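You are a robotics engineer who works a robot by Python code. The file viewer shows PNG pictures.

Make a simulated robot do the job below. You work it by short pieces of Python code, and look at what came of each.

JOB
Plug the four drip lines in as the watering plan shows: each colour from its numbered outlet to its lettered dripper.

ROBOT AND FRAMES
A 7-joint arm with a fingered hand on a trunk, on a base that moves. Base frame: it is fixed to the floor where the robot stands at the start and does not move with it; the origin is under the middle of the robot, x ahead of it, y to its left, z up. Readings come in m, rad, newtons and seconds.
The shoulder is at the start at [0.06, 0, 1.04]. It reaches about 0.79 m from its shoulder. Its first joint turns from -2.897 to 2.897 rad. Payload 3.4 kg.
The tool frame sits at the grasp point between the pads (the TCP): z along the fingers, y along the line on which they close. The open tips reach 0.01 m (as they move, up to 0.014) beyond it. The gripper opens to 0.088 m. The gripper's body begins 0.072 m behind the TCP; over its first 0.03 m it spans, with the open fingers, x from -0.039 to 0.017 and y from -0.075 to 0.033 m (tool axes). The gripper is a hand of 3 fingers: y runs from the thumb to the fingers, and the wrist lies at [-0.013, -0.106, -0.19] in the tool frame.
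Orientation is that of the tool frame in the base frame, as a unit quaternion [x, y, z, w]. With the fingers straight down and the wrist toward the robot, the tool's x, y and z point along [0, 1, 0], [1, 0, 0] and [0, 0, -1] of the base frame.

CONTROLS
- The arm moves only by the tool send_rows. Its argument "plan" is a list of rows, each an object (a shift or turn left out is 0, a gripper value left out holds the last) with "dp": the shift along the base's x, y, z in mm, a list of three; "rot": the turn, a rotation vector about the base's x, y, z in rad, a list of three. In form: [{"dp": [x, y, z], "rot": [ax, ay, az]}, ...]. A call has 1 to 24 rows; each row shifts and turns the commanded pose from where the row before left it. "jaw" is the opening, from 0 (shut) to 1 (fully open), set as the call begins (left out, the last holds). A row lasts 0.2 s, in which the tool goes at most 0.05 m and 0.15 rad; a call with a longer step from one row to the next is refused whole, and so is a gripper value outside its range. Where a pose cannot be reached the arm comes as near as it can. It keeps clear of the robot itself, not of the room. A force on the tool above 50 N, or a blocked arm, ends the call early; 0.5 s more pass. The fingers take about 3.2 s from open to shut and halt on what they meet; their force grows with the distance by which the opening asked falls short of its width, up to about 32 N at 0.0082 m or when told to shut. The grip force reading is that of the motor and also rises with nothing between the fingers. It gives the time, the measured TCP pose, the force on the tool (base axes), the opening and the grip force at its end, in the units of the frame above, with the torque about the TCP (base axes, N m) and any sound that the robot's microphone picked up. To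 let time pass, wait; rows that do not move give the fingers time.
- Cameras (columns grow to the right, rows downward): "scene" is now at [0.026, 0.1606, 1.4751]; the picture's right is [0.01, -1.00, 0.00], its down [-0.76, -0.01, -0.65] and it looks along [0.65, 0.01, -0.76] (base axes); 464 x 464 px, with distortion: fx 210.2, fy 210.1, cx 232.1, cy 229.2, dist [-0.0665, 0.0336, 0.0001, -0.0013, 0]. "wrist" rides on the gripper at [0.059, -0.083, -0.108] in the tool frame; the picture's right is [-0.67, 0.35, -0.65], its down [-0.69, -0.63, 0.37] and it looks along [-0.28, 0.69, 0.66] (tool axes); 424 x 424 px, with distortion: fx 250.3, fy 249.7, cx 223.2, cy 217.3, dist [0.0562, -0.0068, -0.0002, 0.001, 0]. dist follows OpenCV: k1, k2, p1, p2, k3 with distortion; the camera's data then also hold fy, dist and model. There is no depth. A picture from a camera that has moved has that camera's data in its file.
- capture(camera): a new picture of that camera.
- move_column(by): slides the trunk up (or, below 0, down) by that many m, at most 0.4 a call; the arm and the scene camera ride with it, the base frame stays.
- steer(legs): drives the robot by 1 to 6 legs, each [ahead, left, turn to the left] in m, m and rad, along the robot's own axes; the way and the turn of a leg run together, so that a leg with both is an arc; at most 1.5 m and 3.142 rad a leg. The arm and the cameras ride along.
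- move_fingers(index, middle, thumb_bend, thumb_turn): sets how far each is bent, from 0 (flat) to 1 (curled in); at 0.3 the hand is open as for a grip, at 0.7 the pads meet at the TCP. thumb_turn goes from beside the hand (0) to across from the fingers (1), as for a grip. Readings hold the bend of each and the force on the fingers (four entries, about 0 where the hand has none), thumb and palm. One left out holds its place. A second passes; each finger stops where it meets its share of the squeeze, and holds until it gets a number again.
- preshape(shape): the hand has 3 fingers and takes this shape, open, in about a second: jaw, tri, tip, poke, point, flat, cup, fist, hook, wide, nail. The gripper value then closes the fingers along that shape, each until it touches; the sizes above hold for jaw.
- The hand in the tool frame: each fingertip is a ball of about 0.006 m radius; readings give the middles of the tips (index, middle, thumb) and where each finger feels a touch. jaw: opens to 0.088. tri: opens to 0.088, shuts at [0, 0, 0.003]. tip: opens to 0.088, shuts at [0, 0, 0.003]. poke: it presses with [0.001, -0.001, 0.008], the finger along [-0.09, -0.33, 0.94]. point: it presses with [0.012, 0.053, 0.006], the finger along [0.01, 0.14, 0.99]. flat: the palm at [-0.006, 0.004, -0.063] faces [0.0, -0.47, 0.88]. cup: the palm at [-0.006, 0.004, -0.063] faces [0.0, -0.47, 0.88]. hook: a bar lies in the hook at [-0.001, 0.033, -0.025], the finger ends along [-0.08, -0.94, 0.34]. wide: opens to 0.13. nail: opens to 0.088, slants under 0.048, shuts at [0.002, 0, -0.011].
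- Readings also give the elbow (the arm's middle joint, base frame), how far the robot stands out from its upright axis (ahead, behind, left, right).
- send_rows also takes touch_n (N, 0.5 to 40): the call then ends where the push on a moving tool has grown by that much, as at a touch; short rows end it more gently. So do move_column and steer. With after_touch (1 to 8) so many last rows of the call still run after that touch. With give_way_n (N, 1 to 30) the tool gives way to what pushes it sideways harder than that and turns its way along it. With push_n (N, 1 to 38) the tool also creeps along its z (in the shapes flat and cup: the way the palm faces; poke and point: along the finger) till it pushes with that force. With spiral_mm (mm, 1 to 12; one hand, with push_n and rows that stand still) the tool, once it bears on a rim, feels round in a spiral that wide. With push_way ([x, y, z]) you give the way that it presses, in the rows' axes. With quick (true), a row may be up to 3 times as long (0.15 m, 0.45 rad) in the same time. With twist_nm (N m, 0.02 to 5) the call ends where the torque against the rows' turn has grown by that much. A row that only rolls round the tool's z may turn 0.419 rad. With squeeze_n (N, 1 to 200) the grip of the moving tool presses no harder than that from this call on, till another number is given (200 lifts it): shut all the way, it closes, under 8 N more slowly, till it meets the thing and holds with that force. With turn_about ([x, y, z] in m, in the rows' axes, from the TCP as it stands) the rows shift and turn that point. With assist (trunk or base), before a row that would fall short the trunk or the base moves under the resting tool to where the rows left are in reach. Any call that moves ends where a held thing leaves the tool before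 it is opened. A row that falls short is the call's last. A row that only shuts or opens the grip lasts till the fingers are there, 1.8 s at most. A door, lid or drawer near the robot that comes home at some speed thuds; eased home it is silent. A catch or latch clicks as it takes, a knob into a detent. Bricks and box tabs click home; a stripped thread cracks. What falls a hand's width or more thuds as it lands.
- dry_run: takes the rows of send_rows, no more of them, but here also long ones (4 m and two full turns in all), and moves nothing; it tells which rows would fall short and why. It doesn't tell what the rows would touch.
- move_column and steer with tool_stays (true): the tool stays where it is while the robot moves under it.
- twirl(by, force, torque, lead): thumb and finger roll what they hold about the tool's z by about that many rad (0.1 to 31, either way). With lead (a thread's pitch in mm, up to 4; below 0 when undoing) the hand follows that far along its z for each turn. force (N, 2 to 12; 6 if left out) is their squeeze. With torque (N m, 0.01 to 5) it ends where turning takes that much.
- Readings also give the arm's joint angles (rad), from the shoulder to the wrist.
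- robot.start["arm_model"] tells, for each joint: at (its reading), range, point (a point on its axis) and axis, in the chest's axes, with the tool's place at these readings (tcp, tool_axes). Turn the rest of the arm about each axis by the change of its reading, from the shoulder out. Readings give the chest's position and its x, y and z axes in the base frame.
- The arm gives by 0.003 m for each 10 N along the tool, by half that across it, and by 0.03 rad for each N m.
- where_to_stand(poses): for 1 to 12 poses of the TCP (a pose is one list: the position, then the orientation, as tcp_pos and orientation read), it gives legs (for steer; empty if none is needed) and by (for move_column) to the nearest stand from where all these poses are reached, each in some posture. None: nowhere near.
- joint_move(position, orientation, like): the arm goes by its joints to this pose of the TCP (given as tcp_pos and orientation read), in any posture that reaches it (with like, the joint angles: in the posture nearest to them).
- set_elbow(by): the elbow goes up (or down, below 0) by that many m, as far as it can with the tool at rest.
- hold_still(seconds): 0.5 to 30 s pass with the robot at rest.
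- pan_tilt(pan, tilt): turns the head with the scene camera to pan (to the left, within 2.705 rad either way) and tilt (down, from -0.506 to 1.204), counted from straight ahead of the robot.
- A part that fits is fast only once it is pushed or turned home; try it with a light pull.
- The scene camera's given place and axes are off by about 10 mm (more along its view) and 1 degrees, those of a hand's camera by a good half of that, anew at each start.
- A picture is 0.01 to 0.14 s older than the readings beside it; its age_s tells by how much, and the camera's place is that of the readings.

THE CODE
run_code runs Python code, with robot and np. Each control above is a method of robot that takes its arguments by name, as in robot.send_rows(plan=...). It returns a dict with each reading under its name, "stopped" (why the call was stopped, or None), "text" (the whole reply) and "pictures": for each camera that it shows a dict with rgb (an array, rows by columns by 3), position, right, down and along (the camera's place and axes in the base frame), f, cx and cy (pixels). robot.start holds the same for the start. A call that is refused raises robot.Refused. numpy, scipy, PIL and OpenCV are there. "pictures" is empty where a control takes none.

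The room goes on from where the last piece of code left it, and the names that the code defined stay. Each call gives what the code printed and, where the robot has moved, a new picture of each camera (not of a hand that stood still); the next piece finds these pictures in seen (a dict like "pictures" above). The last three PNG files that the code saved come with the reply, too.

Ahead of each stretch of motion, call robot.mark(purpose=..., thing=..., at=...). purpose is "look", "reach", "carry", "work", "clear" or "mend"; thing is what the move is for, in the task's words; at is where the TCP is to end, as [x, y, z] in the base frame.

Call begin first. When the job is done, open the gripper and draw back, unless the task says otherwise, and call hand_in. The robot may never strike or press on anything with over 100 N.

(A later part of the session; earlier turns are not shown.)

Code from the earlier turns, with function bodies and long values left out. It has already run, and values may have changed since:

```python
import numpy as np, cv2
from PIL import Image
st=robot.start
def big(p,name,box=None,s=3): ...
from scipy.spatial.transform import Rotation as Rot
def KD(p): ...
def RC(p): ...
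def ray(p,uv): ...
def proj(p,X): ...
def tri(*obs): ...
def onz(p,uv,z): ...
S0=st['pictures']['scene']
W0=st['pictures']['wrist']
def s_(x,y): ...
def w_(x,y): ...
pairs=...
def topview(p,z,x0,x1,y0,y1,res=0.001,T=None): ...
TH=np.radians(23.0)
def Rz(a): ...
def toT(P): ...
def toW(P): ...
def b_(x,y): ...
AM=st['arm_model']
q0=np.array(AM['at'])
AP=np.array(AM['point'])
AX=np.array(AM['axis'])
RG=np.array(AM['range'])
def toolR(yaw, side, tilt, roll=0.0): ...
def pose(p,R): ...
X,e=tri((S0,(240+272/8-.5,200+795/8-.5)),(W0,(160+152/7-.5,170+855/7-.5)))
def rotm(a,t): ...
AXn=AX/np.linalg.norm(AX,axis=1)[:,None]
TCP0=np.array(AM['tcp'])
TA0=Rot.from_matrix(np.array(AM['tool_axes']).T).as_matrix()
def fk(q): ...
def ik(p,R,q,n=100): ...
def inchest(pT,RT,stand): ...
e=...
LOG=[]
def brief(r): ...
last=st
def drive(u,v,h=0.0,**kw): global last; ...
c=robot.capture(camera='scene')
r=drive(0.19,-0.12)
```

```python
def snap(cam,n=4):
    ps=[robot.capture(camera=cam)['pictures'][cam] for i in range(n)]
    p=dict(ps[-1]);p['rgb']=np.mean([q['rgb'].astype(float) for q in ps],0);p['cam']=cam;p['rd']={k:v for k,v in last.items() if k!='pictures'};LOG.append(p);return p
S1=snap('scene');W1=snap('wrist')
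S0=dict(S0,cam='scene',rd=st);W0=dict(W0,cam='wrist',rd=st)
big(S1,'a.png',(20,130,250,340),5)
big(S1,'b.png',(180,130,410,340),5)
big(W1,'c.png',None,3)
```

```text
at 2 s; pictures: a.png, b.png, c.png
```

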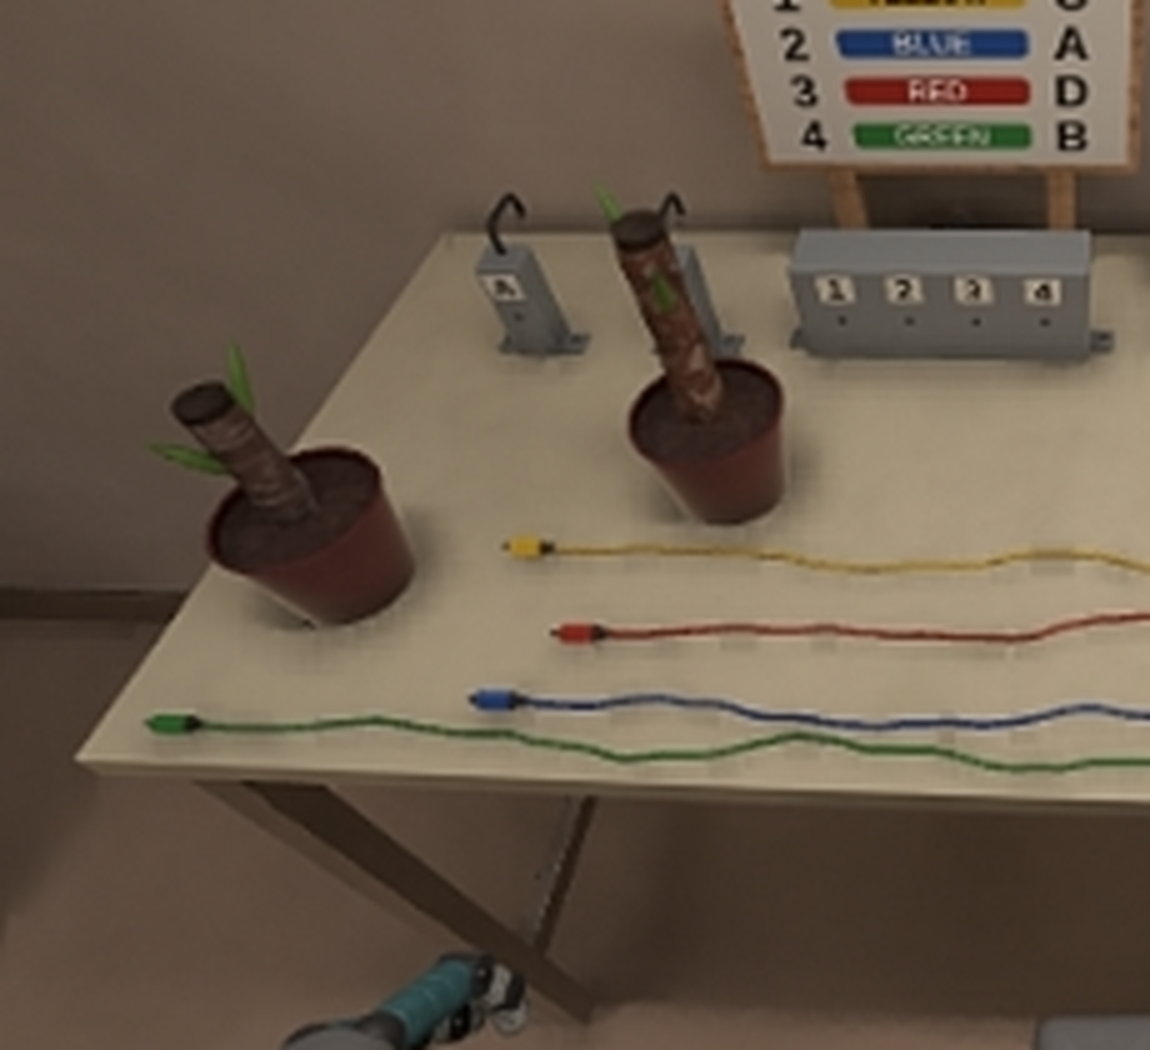

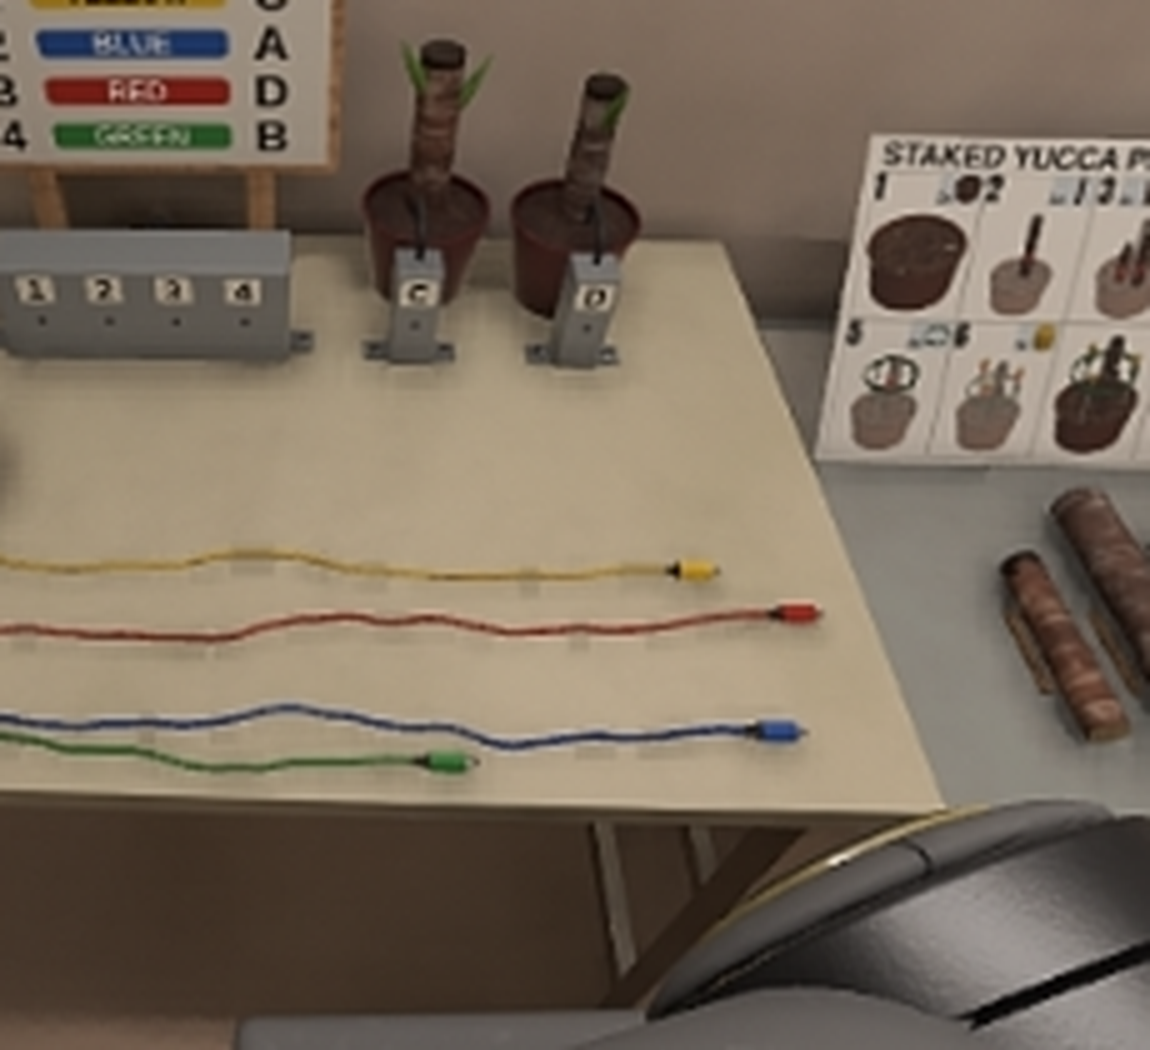

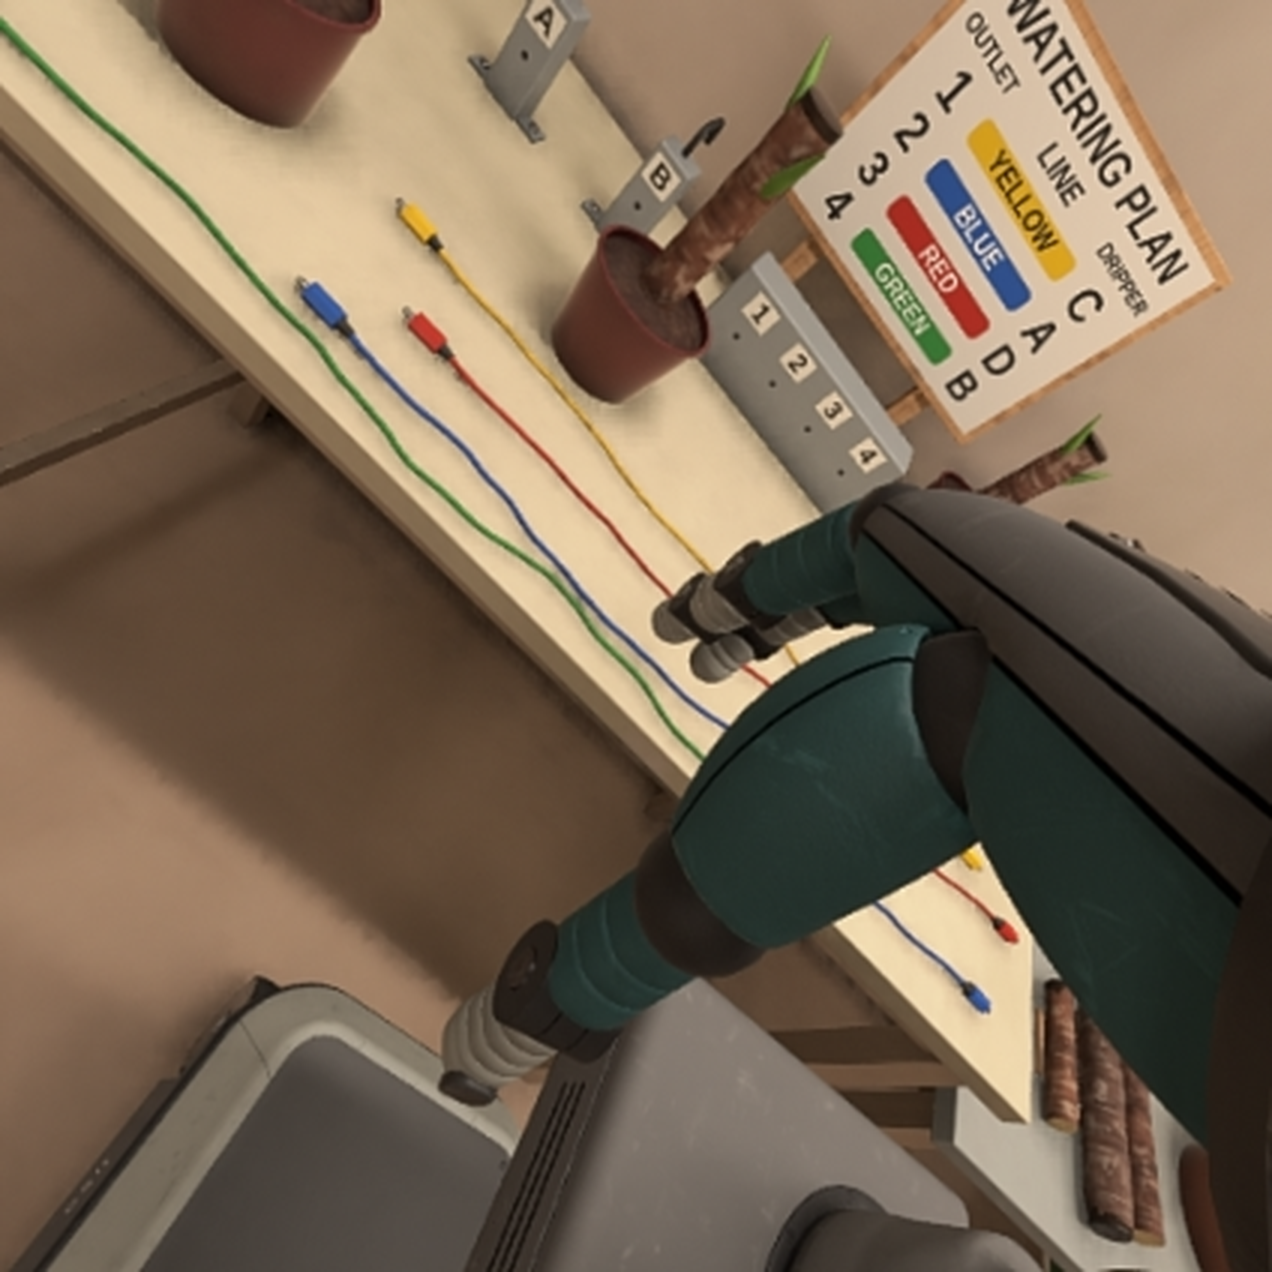

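```python
from scipy.optimize import least_squares
def darkblob(p,uv,r=3):
    g=np.asarray(p['rgb'],float).mean(2);x,y=uv
    xi,yi=int(round(x)),int(round(y));Y,X=np.mgrid[yi-r:yi+r+1,xi-r:xi+r+1];G=g[yi-r:yi+r+1,xi-r:xi+r+1]
    f=lambda a:(a[0]-a[1]*np.exp(-((X-a[2])**2+(Y-a[3])**2)/(2*a[4]**2))-G).ravel()
    s=least_squares(f,[np.median(G),np.median(G)-G.min(),x,y,r/3],loss='soft_l1',f_scale=3)
    return (s.x[2],s.x[3]) if np.hypot(s.x[2]-x,s.x[3]-y)<r*0.6 else uv
PIC={'S0':S0,'W0':W0,'S1':S1,'W1':W1};STAND={'S0':0,'W0':0,'S1':1,'W1':1}
OBS=[]
def add(pic,f,d,sig=0.5):
    for k,v in d.items():
        uv=f(*v)
        if k[0]=='h': OBS.append((pic,k,darkblob(PIC[pic],uv,2),0.3))
        else: OBS.append((pic,k,uv,sig))
add('S0',s_,{'h1':(555,450),'h2':(608,438),'h3':(660,425),'h4':(711,413),'hC':(833,383),'hD':(946,356),'l1':(545,426),'l4':(706,387),'lC':(831,360),'lD':(948,332),
 'yL':(356,687),'yR':(1070,486),'rL':(429,731),'rR':(1139,491),'bL':(379,799),'bR':(1153,561),'gL':(64,927),'gR':(960,645),'tBL':(157,484),'tBR':(1012,291),'tFR':(1258,575),'sBR':(744,292),'sTR':(703,51),'Ctop':(799,187),'Dtop':(913,188)})
add('S0',b_,{'hA':(476,350),'hB':(731,289),'Btop':(692,123),'Atop':(40,542),'lA':(441,312)})
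add('S0',lambda x,y:(x,y),{'fR':(240+272/8-.5,200+795/8-.5),'fL':(308/2.5-.5,200+392/2.5-.5)},1.0)
add('W0',w_,{k:v[1] for k,v in pairs.items()});add('W0',w_,{'sBR':(828,200)});add('W0',lambda x,y:(x,y),{'fR':(160+152/7-.5,170+855/7-.5)},1.0)
a1=lambda x,y:(20+x/5-.5,130+y/5-.5);b1=lambda x,y:(180+x/5-.5,130+y/5-.5)
add('S1',a1,{'hA':(518,316),'lA':(502,287),'h1':(842,320),'h2':(909,321),'h3':(976,321),'h4':(1044,322),'l1':(835,290),'l4':(1042,291),'yL':(526,547),'rL':(575,633),'bL':(494,700),'gL':(169,723),'tBL':(444,233),'tFL':(76,759),'Btop':(640,229),'Atop':(203,402),'fL':(586,1023)})
add('S1',b1,{'hC':(416,325),'hD':(587,328),'lC':(418,294),'lD':(595,297),'yR':(697,571),'rR':(798,613),'bR':(778,731),'gR':(448,761),'tBR':(723,243),'tFR':(945,808),'sBR':(338,172),'Ctop':(442,54),'Dtop':(607,85)})
add('W1',w_,{'hA':(524,55),'hB':(637,205),'lA':(545,20),'h1':(736,336),'h2':(772,383),'h3':(807,429),'h4':(840,472),'l1':(759,314),'l4':(867,456),'yL':(417,222),'rL':(427,332),'bL':(324,305),'rR':(1006,931),'bR':(978,998),'tFR':(1030,1120),'sBR':(963,442),'sTR':(1232,284)})
ZFIX={'fR':0,'fL':0}
GROUP={'plug':['yL','yR','rL','rR','bL','bR','gL','gR'],'tab':['tBL','tBR','tFR','tFL'],'hole':['h1','h2','h3','h4','hA','hB','hC','hD']}
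CAL={'scene':np.zeros(6),'wrist':np.zeros(6)};SOFF={};PTS={};POFF={}
def corr(p,cal=None,so=None,po=None):
    c=CAL[p['cam']] if cal is None else cal
    R=Rot.from_matrix(RC(p)).as_matrix();o=np.array(p['position'])+R@c[:3];R=R@Rot.from_rotvec(c[3:]).as_matrix()
    if po is not None: o=o+po[:3];R=Rot.from_rotvec(po[3:]).as_matrix()@R
    if so is not None:
        b=np.r_[p['rd']['chest position'][:2],0];o=b+Rz(so[2])@(o-b)+[so[0],so[1],0];R=Rz(so[2])@R
    return dict(p,position=o,right=R[:,0],down=R[:,1],along=R[:,2])
def bundle(ref,show=True):
    names=[k for k in dict.fromkeys(o[1] for o in OBS) if sum(o[1]==k for o in OBS)>1 or any(k in g for g in GROUP.values())]
    for k in names:
        if k not in PTS:
            ob=[(corr(PIC[o[0]]),o[2]) for o in OBS if o[1]==k];PTS[k]=tri(*ob)[0] if len(ob)>1 else onz(*ob[0],0.79)
    pics=[k for k in PIC if any(o[0]==k and o[1] in names for o in OBS)];stands=sorted({STAND[k] for k in pics})
    x0=np.r_[CAL['scene'],CAL['wrist'],np.zeros(3*len(stands)+6*len(pics)),np.concatenate([PTS[k] for k in names])]
    by={k:[o for o in OBS if o[0]==k and o[1] in names] for k in pics}
    def un(x):
        i=12;so=dict(zip(stands,x[i:i+3*len(stands)].reshape(-1,3)));i+=3*len(stands)
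        po=dict(zip(pics,x[i:i+6*len(pics)].reshape(-1,6)));i+=6*len(pics)
        return {'scene':x[:6],'wrist':x[6:12]},so,po,dict(zip(names,x[i:].reshape(-1,3)))
    def f(x,rep=False):
        cal,so,po,P=un(x);r=[cal['scene']/[.007,.007,.012,.012,.012,.012],cal['wrist']/[.004,.004,.007,.007,.007,.007]]
        for s in stands: r.append(so[s]/np.array([.004,.004,.005])*(100 if s==ref else 1))
        for k in pics:
            r.append(po[k]/[.0005,.0005,.0005,.0015,.0015,.0015])
            p=corr(PIC[k],cal[PIC[k]['cam']],so[STAND[k]],po[k])
            e=(proj(p,[P[o[1]] for o in by[k]])-[o[2] for o in by[k]])
            if rep: print(k,'rms',np.sqrt((e**2).mean()).round(2),[(o[1],ee.round(1)) for o,ee in zip(by[k],e) if np.abs(ee).max()>2*o[3]])
            r.append((e/np.array([o[3] for o in by[k]])[:,None]).ravel())
        r.append([(P[k][2]-z)/.002 for k,z in ZFIX.items() if k in P])
        for g in GROUP.values():
            z=np.array([P[k][2] for k in g if k in P]);r.append((z-z.mean())/.001)
        return np.concatenate(r)
    s=least_squares(f,x0,x_scale=0.01,loss='soft_l1',f_scale=2.0,max_nfev=40);cal,so,po,P=un(s.x)
    CAL.update(cal);SOFF.update(so);POFF.update(po);PTS.update(P)
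    sd=un(np.sqrt(np.diag(np.linalg.inv(s.jac.T@s.jac))))
    if show:
        f(s.x,True);print(cal,sd[0],so,sep='\n')
        for k in names: print(k,toT(P[k]),(sd[3][k]*1000).round(1))
bundle(1)
```

```text
S0 rms 0.19 []
W0 rms 0.09 []
S1 rms 0.15 []
W1 rms 0.15 []
{'scene': array([-0.0043, -0.0005,  0.0067, -0.0084, -0.0092,  0.0081]), 'wrist': array([ 0.0019,  0.0013, -0.0003,  0.0021,  0.0088, -0.0003])}
{'scene': array([0.0053, 0.0048, 0.007 , 0.0047, 0.0054, 0.0057]), 'wrist': array([0.0038, 0.0035, 0.0057, 0.005 , 0.0048, 0.0047])}
{0: array([-0.0016, -0.0013,  0.0014]), 1: array([ 0.,  0., -0.])}
h1 [0.9395 0.2602 0.8638] [12.1  7.5  8.4]
h2 [0.9386 0.2001 0.8637] [12.4  7.   8.4]
h3 [0.9377 0.1399 0.8638] [12.7  6.6  8.4]
h4 [0.9363 0.0797 0.8637] [13.   6.4  8.4]
hC [ 0.9342 -0.0712  0.8639] [13.9  6.4  8.5]
hD [ 0.9315 -0.2222  0.8638] [15.   7.3  8.5]
l1 [0.9423 0.2609 0.8959] [12.6  7.7  8.2]
l4 [0.9398 0.0795 0.8964] [13.6  6.4  8.3]
lC [ 0.9349 -0.0705  0.8975] [14.5  6.4  8.5]
lD [ 0.9346 -0.2228  0.8967] [15.7  7.3  8.8]
yL [0.7141 0.4875 0.8216] [8.1 8.5 8.4]
yR [ 0.6979 -0.274   0.8216] [11.9  7.9  8.4]
rL [0.6344 0.4203 0.8219] [7.3 7.  8.4]
rR [ 0.659  -0.3414  0.8215] [11.8  8.8  8.4]
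bL [0.5776 0.4629 0.8216] [6.5 7.1 8.4]
bR [ 0.5609 -0.2978  0.8217] [10.1  8.4  8.3]
gL [0.554  0.692  0.8216] [ 6.3 10.4  8.4]
gR [ 0.5383 -0.0668  0.8216] [8.3 5.8 8.4]
tBL [1.1467 0.7359 0.813 ] [14.2 16.5  8.8]
tBR [ 1.1285 -0.4125  0.813 ] [20.7  9.6  8.8]
tFR [ 0.5081 -0.3978  0.813 ] [10.4 10.2  8.7]
sBR [ 1.0433 -0.0007  0.9486] [16.   6.9  8. ]
sTR [ 1.0528 -0.006   1.2039] [16.7  6.9  6.4]
Ctop [ 1.0412 -0.0831  1.0593] [33.2  9.5 15.4]
Dtop [ 1.0587 -0.2287  1.025 ] [41.1  8.1 19.2]
hA [0.9455 0.5596 0.8637] [11.1 11.4  8.4]
hB [0.9417 0.4098 0.8638] [11.6  9.3  8.5]
Btop [0.7904 0.3369 1.0677] [12.4 10.7  9. ]
Atop [0.6893 0.6204 1.0059] [ 8.3 13.2  8.8]
lA [0.9461 0.5604 0.8966] [11.9 12.2  8.6]
fR [ 0.5273 -0.3408 -0.0001] [9.2 8.7 2. ]
fL [ 0.5552  0.6949 -0.    ] [8.2 8.2 2. ]
tFL [0.5302 0.7501 0.813 ] [ 6.4 11.8  8.8]
at 2 s; pictures: none, as the robot has not moved
```

```python
from scipy.interpolate import CubicSpline,PchipInterpolator
from scipy.spatial.transform import RotationSpline,Slerp
TH=np.radians(21.97)
for k in PTS: print(k,toT(PTS[k]),end='; ')
print('\nleg2',toT(onz(corr(S0,so=SOFF[0]),(240+390/8-.5,200+752/8-.5),0)))
def cur(): return np.array(last['tcp_pos']),Rot.from_quat(last['orientation']).as_matrix()
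def path(wps,vmax=0.042,wmax=0.13,nmin=2,start=None,ease=True):
    w=[start or cur()]+list(wps);P=np.array([a[0] for a in w]);Q=Rot.from_matrix([a[1] for a in w])
    d=np.maximum(np.linalg.norm(np.diff(P,axis=0),axis=1)/vmax,(Q[1:]*Q[:-1].inv()).magnitude()/wmax)
    s=np.r_[0,np.cumsum(np.maximum(d,1e-3))];fp=PchipInterpolator(s,toT(P));fr=Slerp(s,Q)
    ss=np.linspace(0,s[-1],400);PP=fp(ss);QQ=fr(ss)
    c=np.r_[0,np.cumsum(np.maximum(np.linalg.norm(np.diff(PP,axis=0),axis=1)/vmax,(QQ[1:]*QQ[:-1].inv()).magnitude()/wmax)+1e-9)]
    for n in range(nmin,200):
        k=np.arange(n);sp=np.minimum(1,np.minimum(k+1,n-k)/2.5) if ease else np.ones(n)
        if sp.sum()>=c[-1]: break
    t=np.clip(np.interp(np.r_[0,np.cumsum(sp)]/sp.sum()*c[-1],c,ss),0,s[-1]);PP=toW(fp(t));QQ=fr(t)
    return [{'dp':[float(v) for v in (PP[i+1]-PP[i])*1000],'rot':[float(v) for v in (QQ[i+1]*QQ[i].inv()).as_rotvec()]} for i in range(n)]
def state():
    r=last;p,R=cur()
    print('stopped:',r['stopped'],'| t',r['time_s'],'tcpT',toT(p),'F',toT(r['contact_force']).round(1),'M',toT(r['wrist_torque']).round(2),'w',r['gripper_width'],'g',r['grasp_force'])
    print('  q',r['joint angles'],'elbowT',toT(r['elbow']),'chestT',toT(r['chest position']),'ff',r['finger forces'],'tips',r['fingertips'])
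    known=set(st.keys())
    ex=[l for l in r['text'].split('\n') if l.split(':')[0] not in known]
    if ex: print('  ',ex)
def send(plan,**kw):
    global last
    last=robot.send_rows(plan=plan,**kw);state();return last
def go(wps,vmax=0.042,wmax=0.13,nmin=2,**kw): return send(path(wps,vmax,wmax,nmin),**kw)
def mark(pu,th,at): robot.mark(purpose=pu,thing=th,at=[float(v) for v in at])
UP=np.array([0,0,1.])
TILT=np.radians(18)
Rg=toolR(TH-np.pi/2,-1,TILT);ph=PTS['yR']+0.06*UP
Rm=Slerp([0,1],Rot.from_matrix([cur()[1],Rg]))(0.5).as_matrix()
pl=path([(toW([0.56,0.04,1.04]),Rm),(ph,Rg)]);print(len(pl));print(robot.dry_run(plan=pl)['text'])
```

```text
h1 [0.9347 0.2771 0.8638]; h2 [0.9349 0.2169 0.8637]; h3 [0.935  0.1568 0.8638]; h4 [0.9348 0.0965 0.8637]; hC [ 0.9354 -0.0544  0.8639]; hD [ 0.9353 -0.2054  0.8638]; l1 [0.9374 0.2778 0.8959]; l4 [0.9382 0.0964 0.8964]; lC [ 0.936  -0.0537  0.8975]; lD [ 0.9385 -0.206   0.8967]; yL [0.7052 0.5003 0.8216]; yR [ 0.7027 -0.2614  0.8216]; rL [0.6267 0.4316 0.8219]; rR [ 0.665  -0.3295  0.8215]; bL [0.5692 0.4732 0.8216]; bR [ 0.5661 -0.2876  0.8217]; gL [0.5415 0.7019 0.8216]; gR [ 0.5394 -0.0571  0.8216]; tBL [1.1333 0.7564 0.813 ]; tBR [ 1.1357 -0.3921  0.813 ]; tFR [ 0.5152 -0.3886  0.813 ]; sBR [1.0432 0.0181 0.9486]; sTR [1.0528 0.0129 1.2039]; Ctop [ 1.0425 -0.0644  1.0593]; Dtop [ 1.0626 -0.2096  1.025 ]; hA [0.9352 0.5765 0.8637]; hB [0.9342 0.4267 0.8638]; Btop [0.7842 0.3511 1.0677]; Atop [0.6781 0.6327 1.0059]; lA [0.9358 0.5773 0.8966]; fR [ 0.5333 -0.3312 -0.0001]; fL [ 0.5426  0.7047 -0.    ]; tFL [0.5166 0.7596 0.813 ]; 
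leg2 [ 0.5288 -0.4535  0.    ]
20
every row is in reach
fingertips at the last pose, as now bent (base frame): [[0.795, 0.043, 0.88], [0.801, 0.03, 0.883], [0.705, 0.001, 0.882]]
at 2 s; pictures: scene, wrist
```

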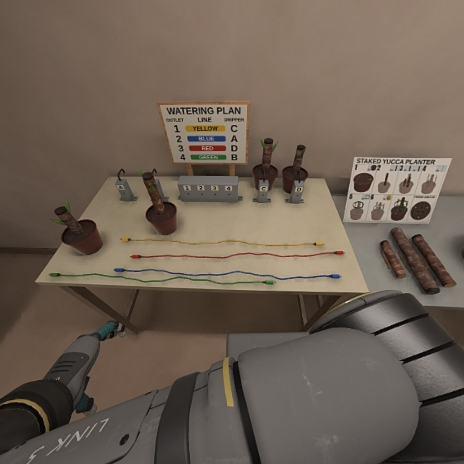

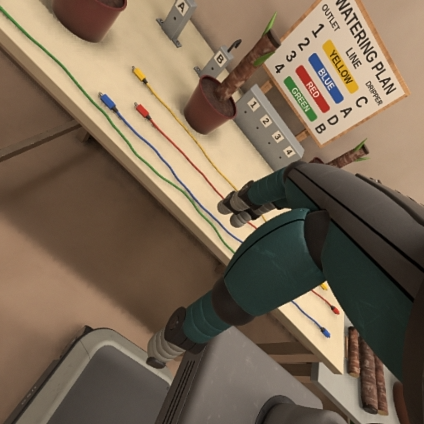

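```python
mark('reach','yellow drip line, right plug',PTS['yR'])
send(pl,jaw=0.42)
W2=snap('wrist');S2=snap('scene');big(W2,'a.png',None,3);big(S2,'b.png',(180,110,410,340),5)
print(toT(ph),Rot.from_matrix(Rg@cur()[1].T).as_rotvec())
for p in (W0,W1,W2):
    R=Rot.from_quat(p['rd']['orientation']).as_matrix();print(R.T@(p['position']-p['rd']['tcp_pos']),Rot.from_matrix(R.T@RC(p)).as_rotvec())
```

```text
stopped: None | t 6.3 tcpT [ 0.7036 -0.2624  0.8834] F [-0.4  0.4 -0.6] M [ 0.01 -0.    0.03] w 0.0371 g 0.1
  q [0.082, 0.37, -0.241, 2.032, 0.023, 0.045, -0.382] elbowT [ 0.376  -0.1315  1.2687] chestT [ 0.1913 -0.1175  1.0388] ff [0.0, 0.0, 0.0, 0.1, 0.1, 0.0] tips [[0.0051, 0.0247, 0.0033], [-0.0089, 0.0254, 0.003], [0.0002, -0.0254, 0.0013]]
   ["joints allow a turn about the tool's z of: [0.0, 0.0]"]
[ 0.7027 -0.2614  0.8816] [-0.0021  0.0025  0.0011]
[ 0.0573 -0.0821 -0.108 ] [-0.7241  0.817   2.2848]
[ 0.0574 -0.0845 -0.1081] [-0.7247  0.8205  2.2795]
[ 0.0593 -0.0845 -0.1081] [-0.7265  0.8187  2.2829]
at 6 s; pictures: scene, wrist, a.png, b.png
```

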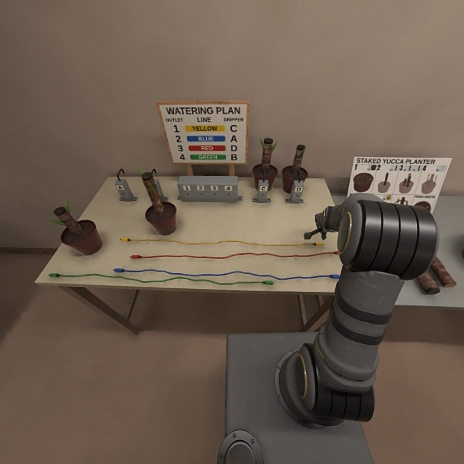

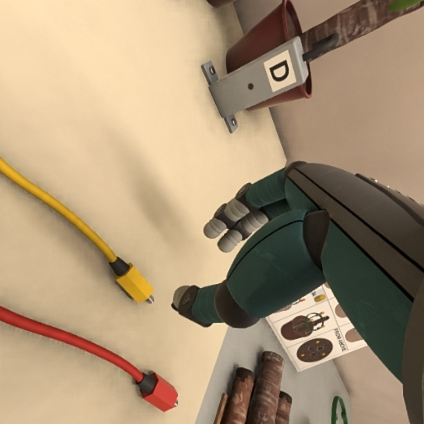

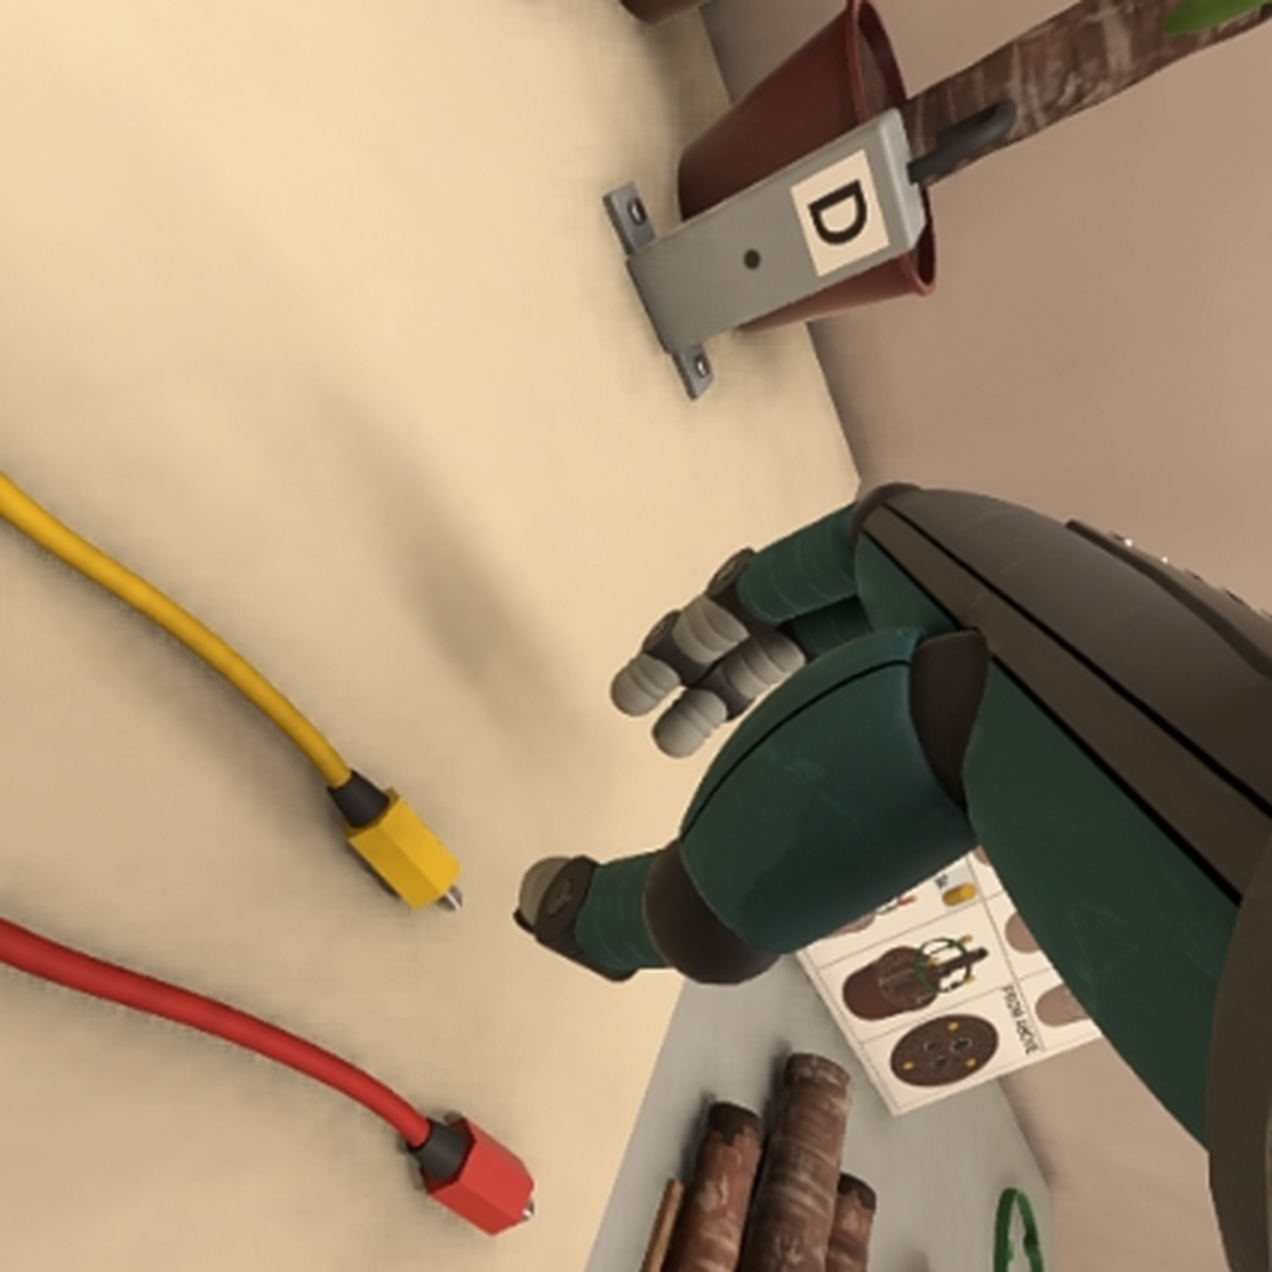

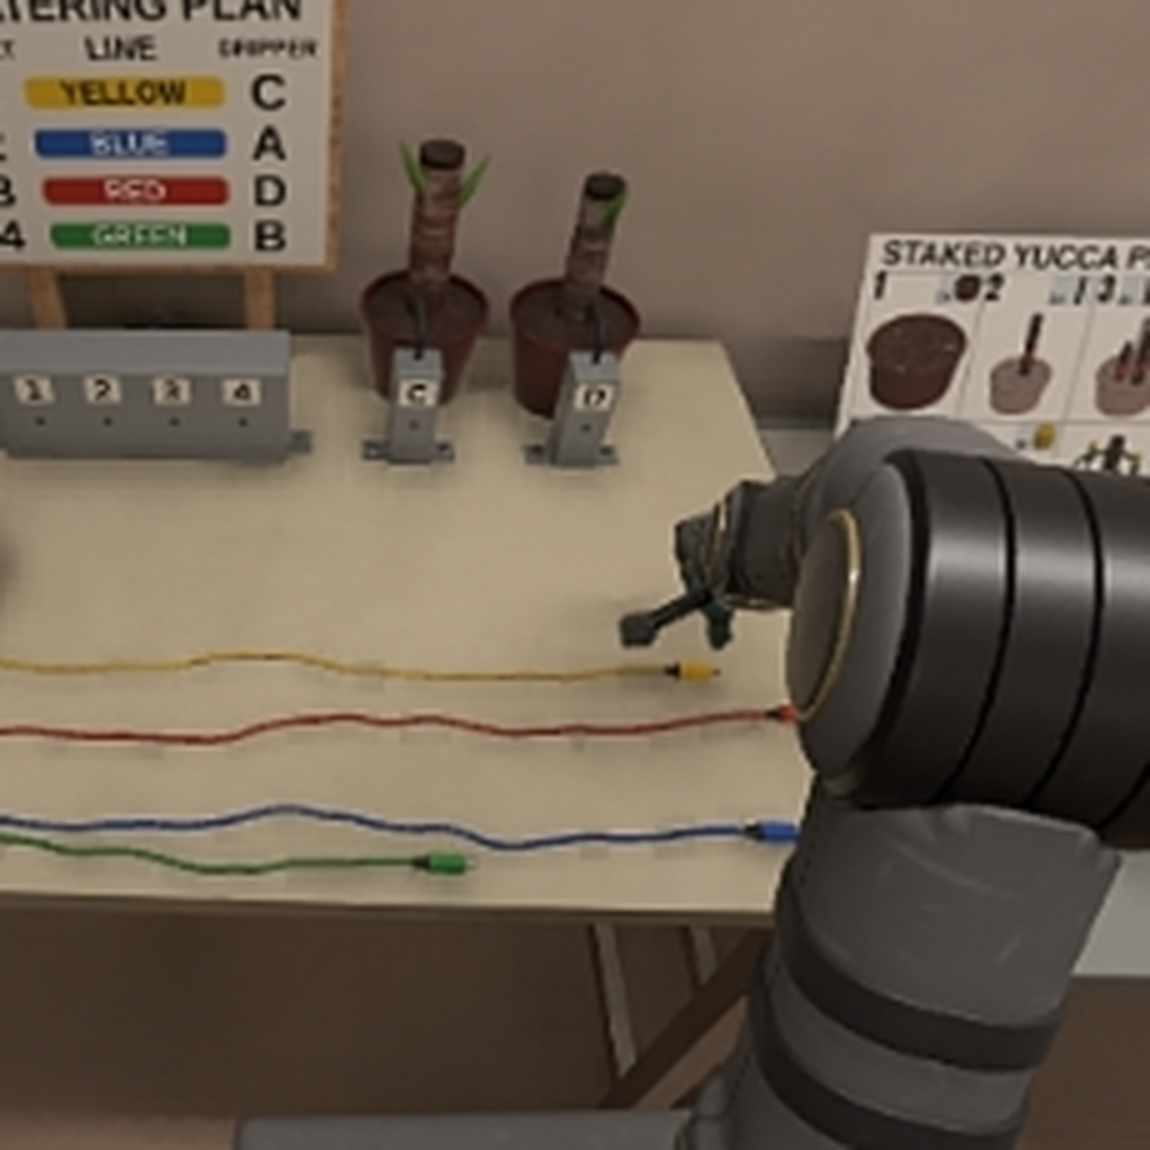

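```python
W2=snap('wrist',8)
big(W2,'a.png',(95,245,175,325),12);big(W2,'b.png',(120,355,200,424),12);big(W2,'c.png',(190,25,320,145),8)
```

```text
at 6 s; pictures: a.png, b.png, c.png
```

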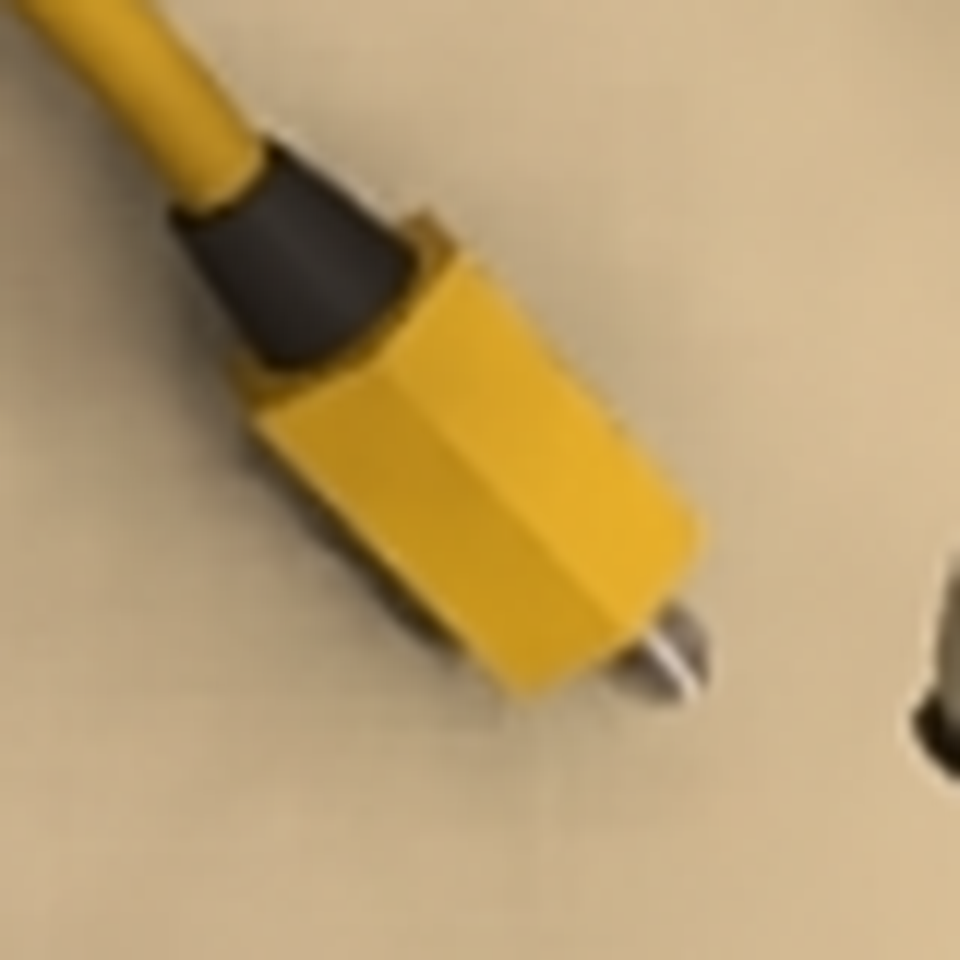

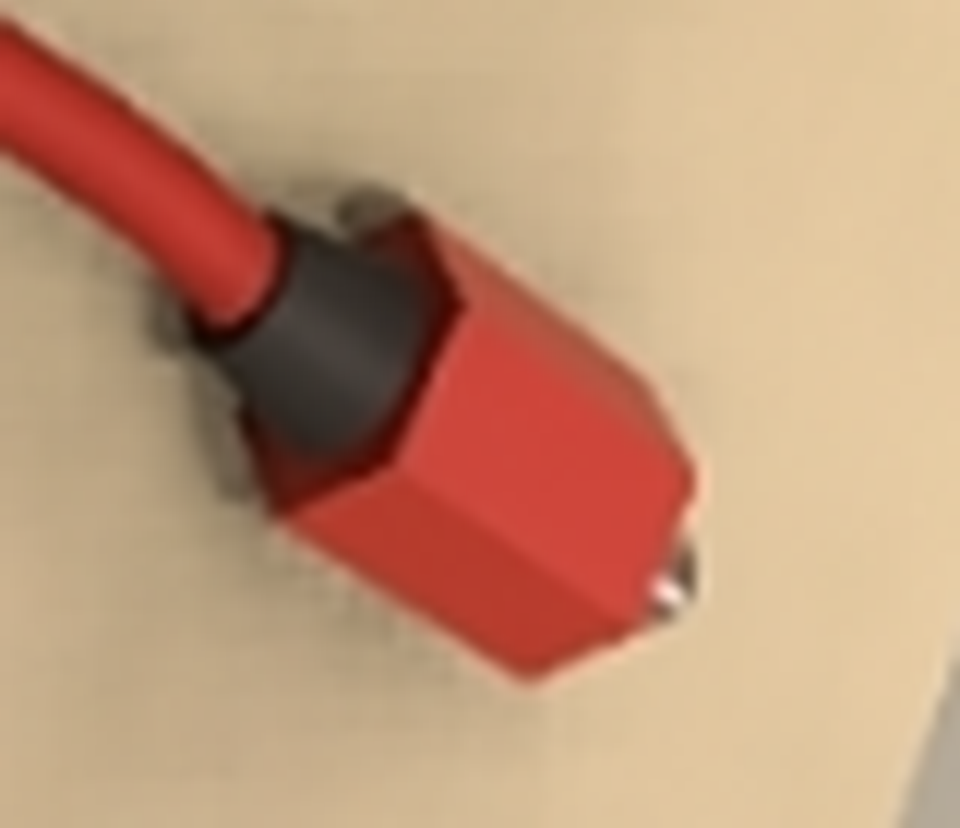

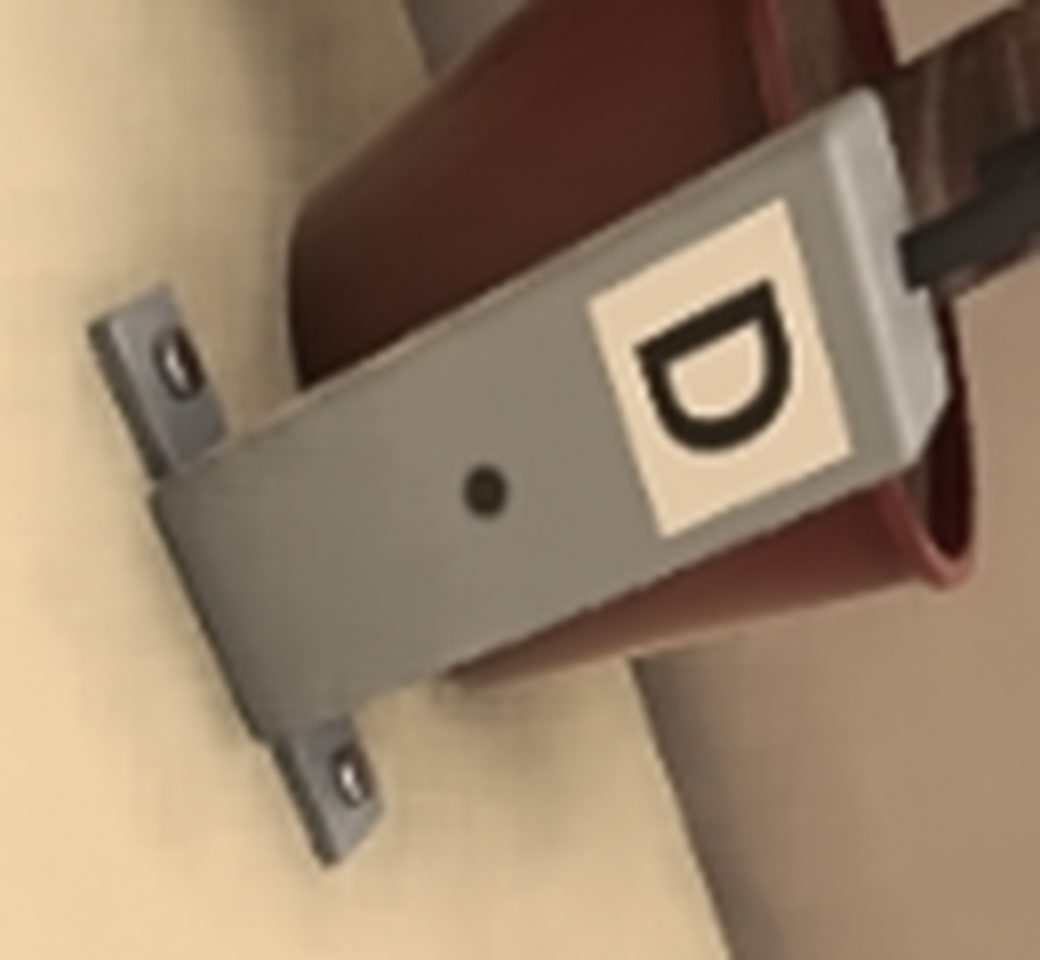

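```python
def plugR(yaw,pitch,roll): return Rot.from_euler('ZYX',[yaw,pitch,roll]).as_matrix()
def hexv(e,k,L,Rr): return np.array([e*L/2,Rr*np.cos(k*np.pi/3),Rr*np.sin(k*np.pi/3)])
cz=lambda x0,y0,s:(lambda x,y:(x0+x/s-.5,y0+y/s-.5))
Y={(-1,3):(253,415),(-1,2):(378,362),(-1,1):(465,252),(-1,0):(425,208),(1,3):(527,700),(1,2):(630,637),(1,1):(708,530)}
Rd={(-1,3):(277,517),(-1,2):(395,468),(-1,1):(467,303),(-1,0):(415,207),(-1,4):(236,415),(1,3):(527,688),(1,2):(637,628),(1,1):(700,478),(1,0):(648,385)}
PIC['W2']=W2;STAND['W2']=1;PIC['S2']=S2;STAND['S2']=1
def fit0(p,D,f,c0,yaw):
    def res(x):
        R=plugR(*x[2:5]);c=np.r_[x[:2],c0[2]]
        return (proj(p,[c+R@hexv(e,k,x[5],x[6]) for e,k in D])-[f(*v) for v in D.values()]).ravel()
    s=least_squares(res,[c0[0],c0[1],yaw,0,0,.03,.009],x_scale=[.01,.01,1,1,1,.01,.01]);x=s.x
    print(toT(np.r_[x[:2],c0[2]]),np.degrees([x[2]-TH,x[3],x[4]]).round(1),x[5:],s.fun.std());return np.r_[x[:2],c0[2]],plugR(*x[2:5])
pc=corr(W2)
cy,Ry=fit0(pc,Y,cz(95,245,12),PTS['yR'],TH-1.57);cr,Rr_=fit0(pc,Rd,cz(120,355,12),PTS['rR'],TH-1.57)
OBS+= [('W2','yR',tuple(proj(pc,cy)[0]),.7),('W2','rR',tuple(proj(pc,cr)[0]),.7),('W2','hD',darkblob(W2,cz(190,25,8)(485,492),5),.3),('W2','tBR',w_(861,481),2)]
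bundle(1)
pc=corr(W2,po=POFF['W2'])
cy,Ry=fit0(pc,Y,cz(95,245,12),PTS['yR'],TH-1.57);cr,Rr_=fit0(pc,Rd,cz(120,355,12),PTS['rR'],TH-1.57)
for l in (.020,.022,.024,.026,.028): print(l,(proj(pc,cy+Ry[:,0]*l)[0]+.5-[95,245])*12,(proj(pc,cr+Rr_[:,0]*l)[0]+.5-[120,355])*12)
p,R=cur();print('tips px',(proj(pc,p+np.array(last['fingertips'])@R.T)+.5)*3)
for uv in ((152,492),(256,738)): 
    o,d=ray(pc,cz(190,25,8)(*uv));o=toT(o);d=toT(d);print('foot',o+d*(toT(PTS['hD'])[0]-o[0])/d[0])
```

```text
[ 0.6905 -0.2639  0.8216] [-90.7  -0.3  -0.7] [0.0239 0.0074] 0.26624476086642834
[ 0.6519 -0.3319  0.8215] [-87.8  -0.3  -0.6] [0.024  0.0074] 0.20792033106762522
S0 rms 0.19 []
W0 rms 0.07 []
S1 rms 0.16 []
W1 rms 0.15 []
W2 rms 0.14 []
{'scene': array([-0.0055,  0.0034,  0.0048, -0.0077, -0.0004,  0.0198]), 'wrist': array([ 0.0041,  0.0004, -0.0014, -0.0071,  0.0116,  0.008 ])}
{'scene': array([0.0041, 0.0043, 0.0048, 0.0039, 0.0036, 0.0038]), 'wrist': array([0.004 , 0.0033, 0.0053, 0.0025, 0.0026, 0.0036])}
{0: array([-0.0007, -0.001 ,  0.0007]), 1: array([ 0.,  0., -0.])}
h1 [0.9305 0.2666 0.8665] [5.7 4.3 5.1]
h2 [0.9297 0.2068 0.8664] [5.7 4.2 5.1]
h3 [0.9289 0.147  0.8665] [5.6 4.  5.1]
h4 [0.9277 0.087  0.8664] [5.6 3.9 5.1]
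hC [ 0.926  -0.063   0.8666] [5.7 3.8 5.1]
hD [ 0.9245 -0.214   0.8662] [5.7 3.7 5. ]
l1 [0.9329 0.2673 0.8986] [6.8 4.5 5.5]
l4 [0.9309 0.0869 0.899 ] [6.9 4.  5.5]
lC [ 0.9265 -0.0623  0.9   ] [7.2 3.9 5.7]
lD [ 0.9269 -0.2138  0.899 ] [7.7 3.9 5.8]
yL [0.7046 0.4918 0.8255] [5.7 5.  5.1]
yR [ 0.6898 -0.2635  0.8256] [5.1 3.6 5.1]
rL [0.6256 0.4246 0.8258] [5.4 4.5 5.1]
rR [ 0.6507 -0.3303  0.8256] [5.  3.8 5. ]
bL [0.5691 0.4668 0.8256] [5.2 4.6 5.1]
bR [ 0.5545 -0.2885  0.8257] [5.2 3.8 5.1]
gL [0.5451 0.6944 0.8255] [5.5 6.3 5.1]
gR [ 0.5314 -0.0594  0.8256] [5.1 3.7 5.1]
tBL [1.1341 0.7399 0.8173] [8.9 9.5 5.9]
tBR [ 1.1178 -0.4008  0.8173] [9.5 4.4 5.9]
tFR [ 0.5023 -0.3875  0.8173] [5.8 4.5 5.8]
sBR [1.0348 0.0074 0.9505] [7.7 4.1 5.4]
sTR [1.0452 0.0017 1.2044] [8.9 4.2 4.7]
Ctop [ 1.0308 -0.0745  1.0616] [29.7  7.2 14.6]
Dtop [ 1.0478 -0.2187  1.0278] [37.6  4.5 18.3]
hA [0.936  0.5648 0.8663] [6.1 5.9 5.1]
hB [0.9325 0.4156 0.8664] [6.1 5.1 5.1]
Btop [0.7817 0.3424 1.0694] [9.9 8.9 8.2]
Atop [0.6805 0.6243 1.008 ] [ 6.7 10.2  7.7]
lA [0.9365 0.5656 0.8991] [7.5 7.2 6.1]
fR [ 0.5239 -0.3353 -0.    ] [7.6 7.3 2. ]
fL [ 0.5493  0.7019 -0.    ] [7.5 7.9 2. ]
tFL [0.5213 0.7517 0.8173] [5.7 8.  5.9]
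[ 0.6898 -0.2634  0.8256] [-91.4  -0.3  -0.6] [0.0237 0.0074] 0.2662447608651733
[ 0.6507 -0.3301  0.8256] [-88.4  -0.2  -0.5] [0.0238 0.0074] 0.20792033107177108
0.02 [675.881  672.0173] [663.8669 582.7893]
0.022 [694.8503 692.8537] [681.7985 595.6548]
0.024 [713.6196 713.4874] [699.5419 608.3969]
0.026 [732.1926 733.9219] [717.1005 621.0172]
0.028 [750.5729 754.1605] [734.4772 633.5178]
tips px [[649.4047 688.9971]
 [693.2491 727.3336]
 [573.7949 896.1026]]
foot [ 0.9245 -0.1945  0.819 ]
foot [ 0.9245 -0.232   0.8179]
at 6 s; pictures: none, as the robot has not moved
```

```python
def ballpts(c,o,r=0.006,n=60):
    d=c-o;D=np.linalg.norm(d);d=d/D;a=np.cross(d,[0.3,0.5,0.8]);a/=np.linalg.norm(a);b=np.cross(d,a);t=np.linspace(0,2*np.pi,n)
    return c+r/np.sqrt(1-(r/D)**2)*(np.outer(np.cos(t),a)+np.outer(np.sin(t),b))
def over(p,name,box,s,lines,gamma=1.0):
    rgb=255*(np.asarray(p['rgb'],float)/255)**gamma
    im=Image.fromarray(rgb.astype(np.uint8)).crop(box);im=np.array(im.resize((int(im.width*s),int(im.height*s)),Image.BICUBIC))
    for L in lines:
        uv=(proj(p,L)+.5-box[:2])*s
        if len(uv)==1: cv2.circle(im,tuple(int(v) for v in uv[0]),3,(255,0,255),-1)
        else: cv2.polylines(im,[uv.round().astype(np.int32)],False,(0,255,255),1,cv2.LINE_AA)
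    Image.fromarray(im).save(name)
RCT=Rot.from_rotvec([-0.7251,0.8187,2.2824]).as_matrix();OCT=np.array([.059,-.083,-.108])
def toolcam(p,cal=None):
    c=CAL['wrist'] if cal is None else cal
    R=RCT@Rot.from_rotvec(c[3:]).as_matrix();return dict(p,position=OCT+RCT@c[:3],right=R[:,0],down=R[:,1],along=R[:,2])
for p,n,box,s in ((W2,'a.png',(160,195,270,325),9),(W1,'b.png',(205,180,265,240),14),(W1,'c.png',(135,315,195,375),14)):
    t=toolcam(p);over(t,n,box,s,[ballpts(np.array(c),t['position']) for c in p['rd']['fingertips']])
```

```text
at 6 s; pictures: a.png, b.png, c.png
```

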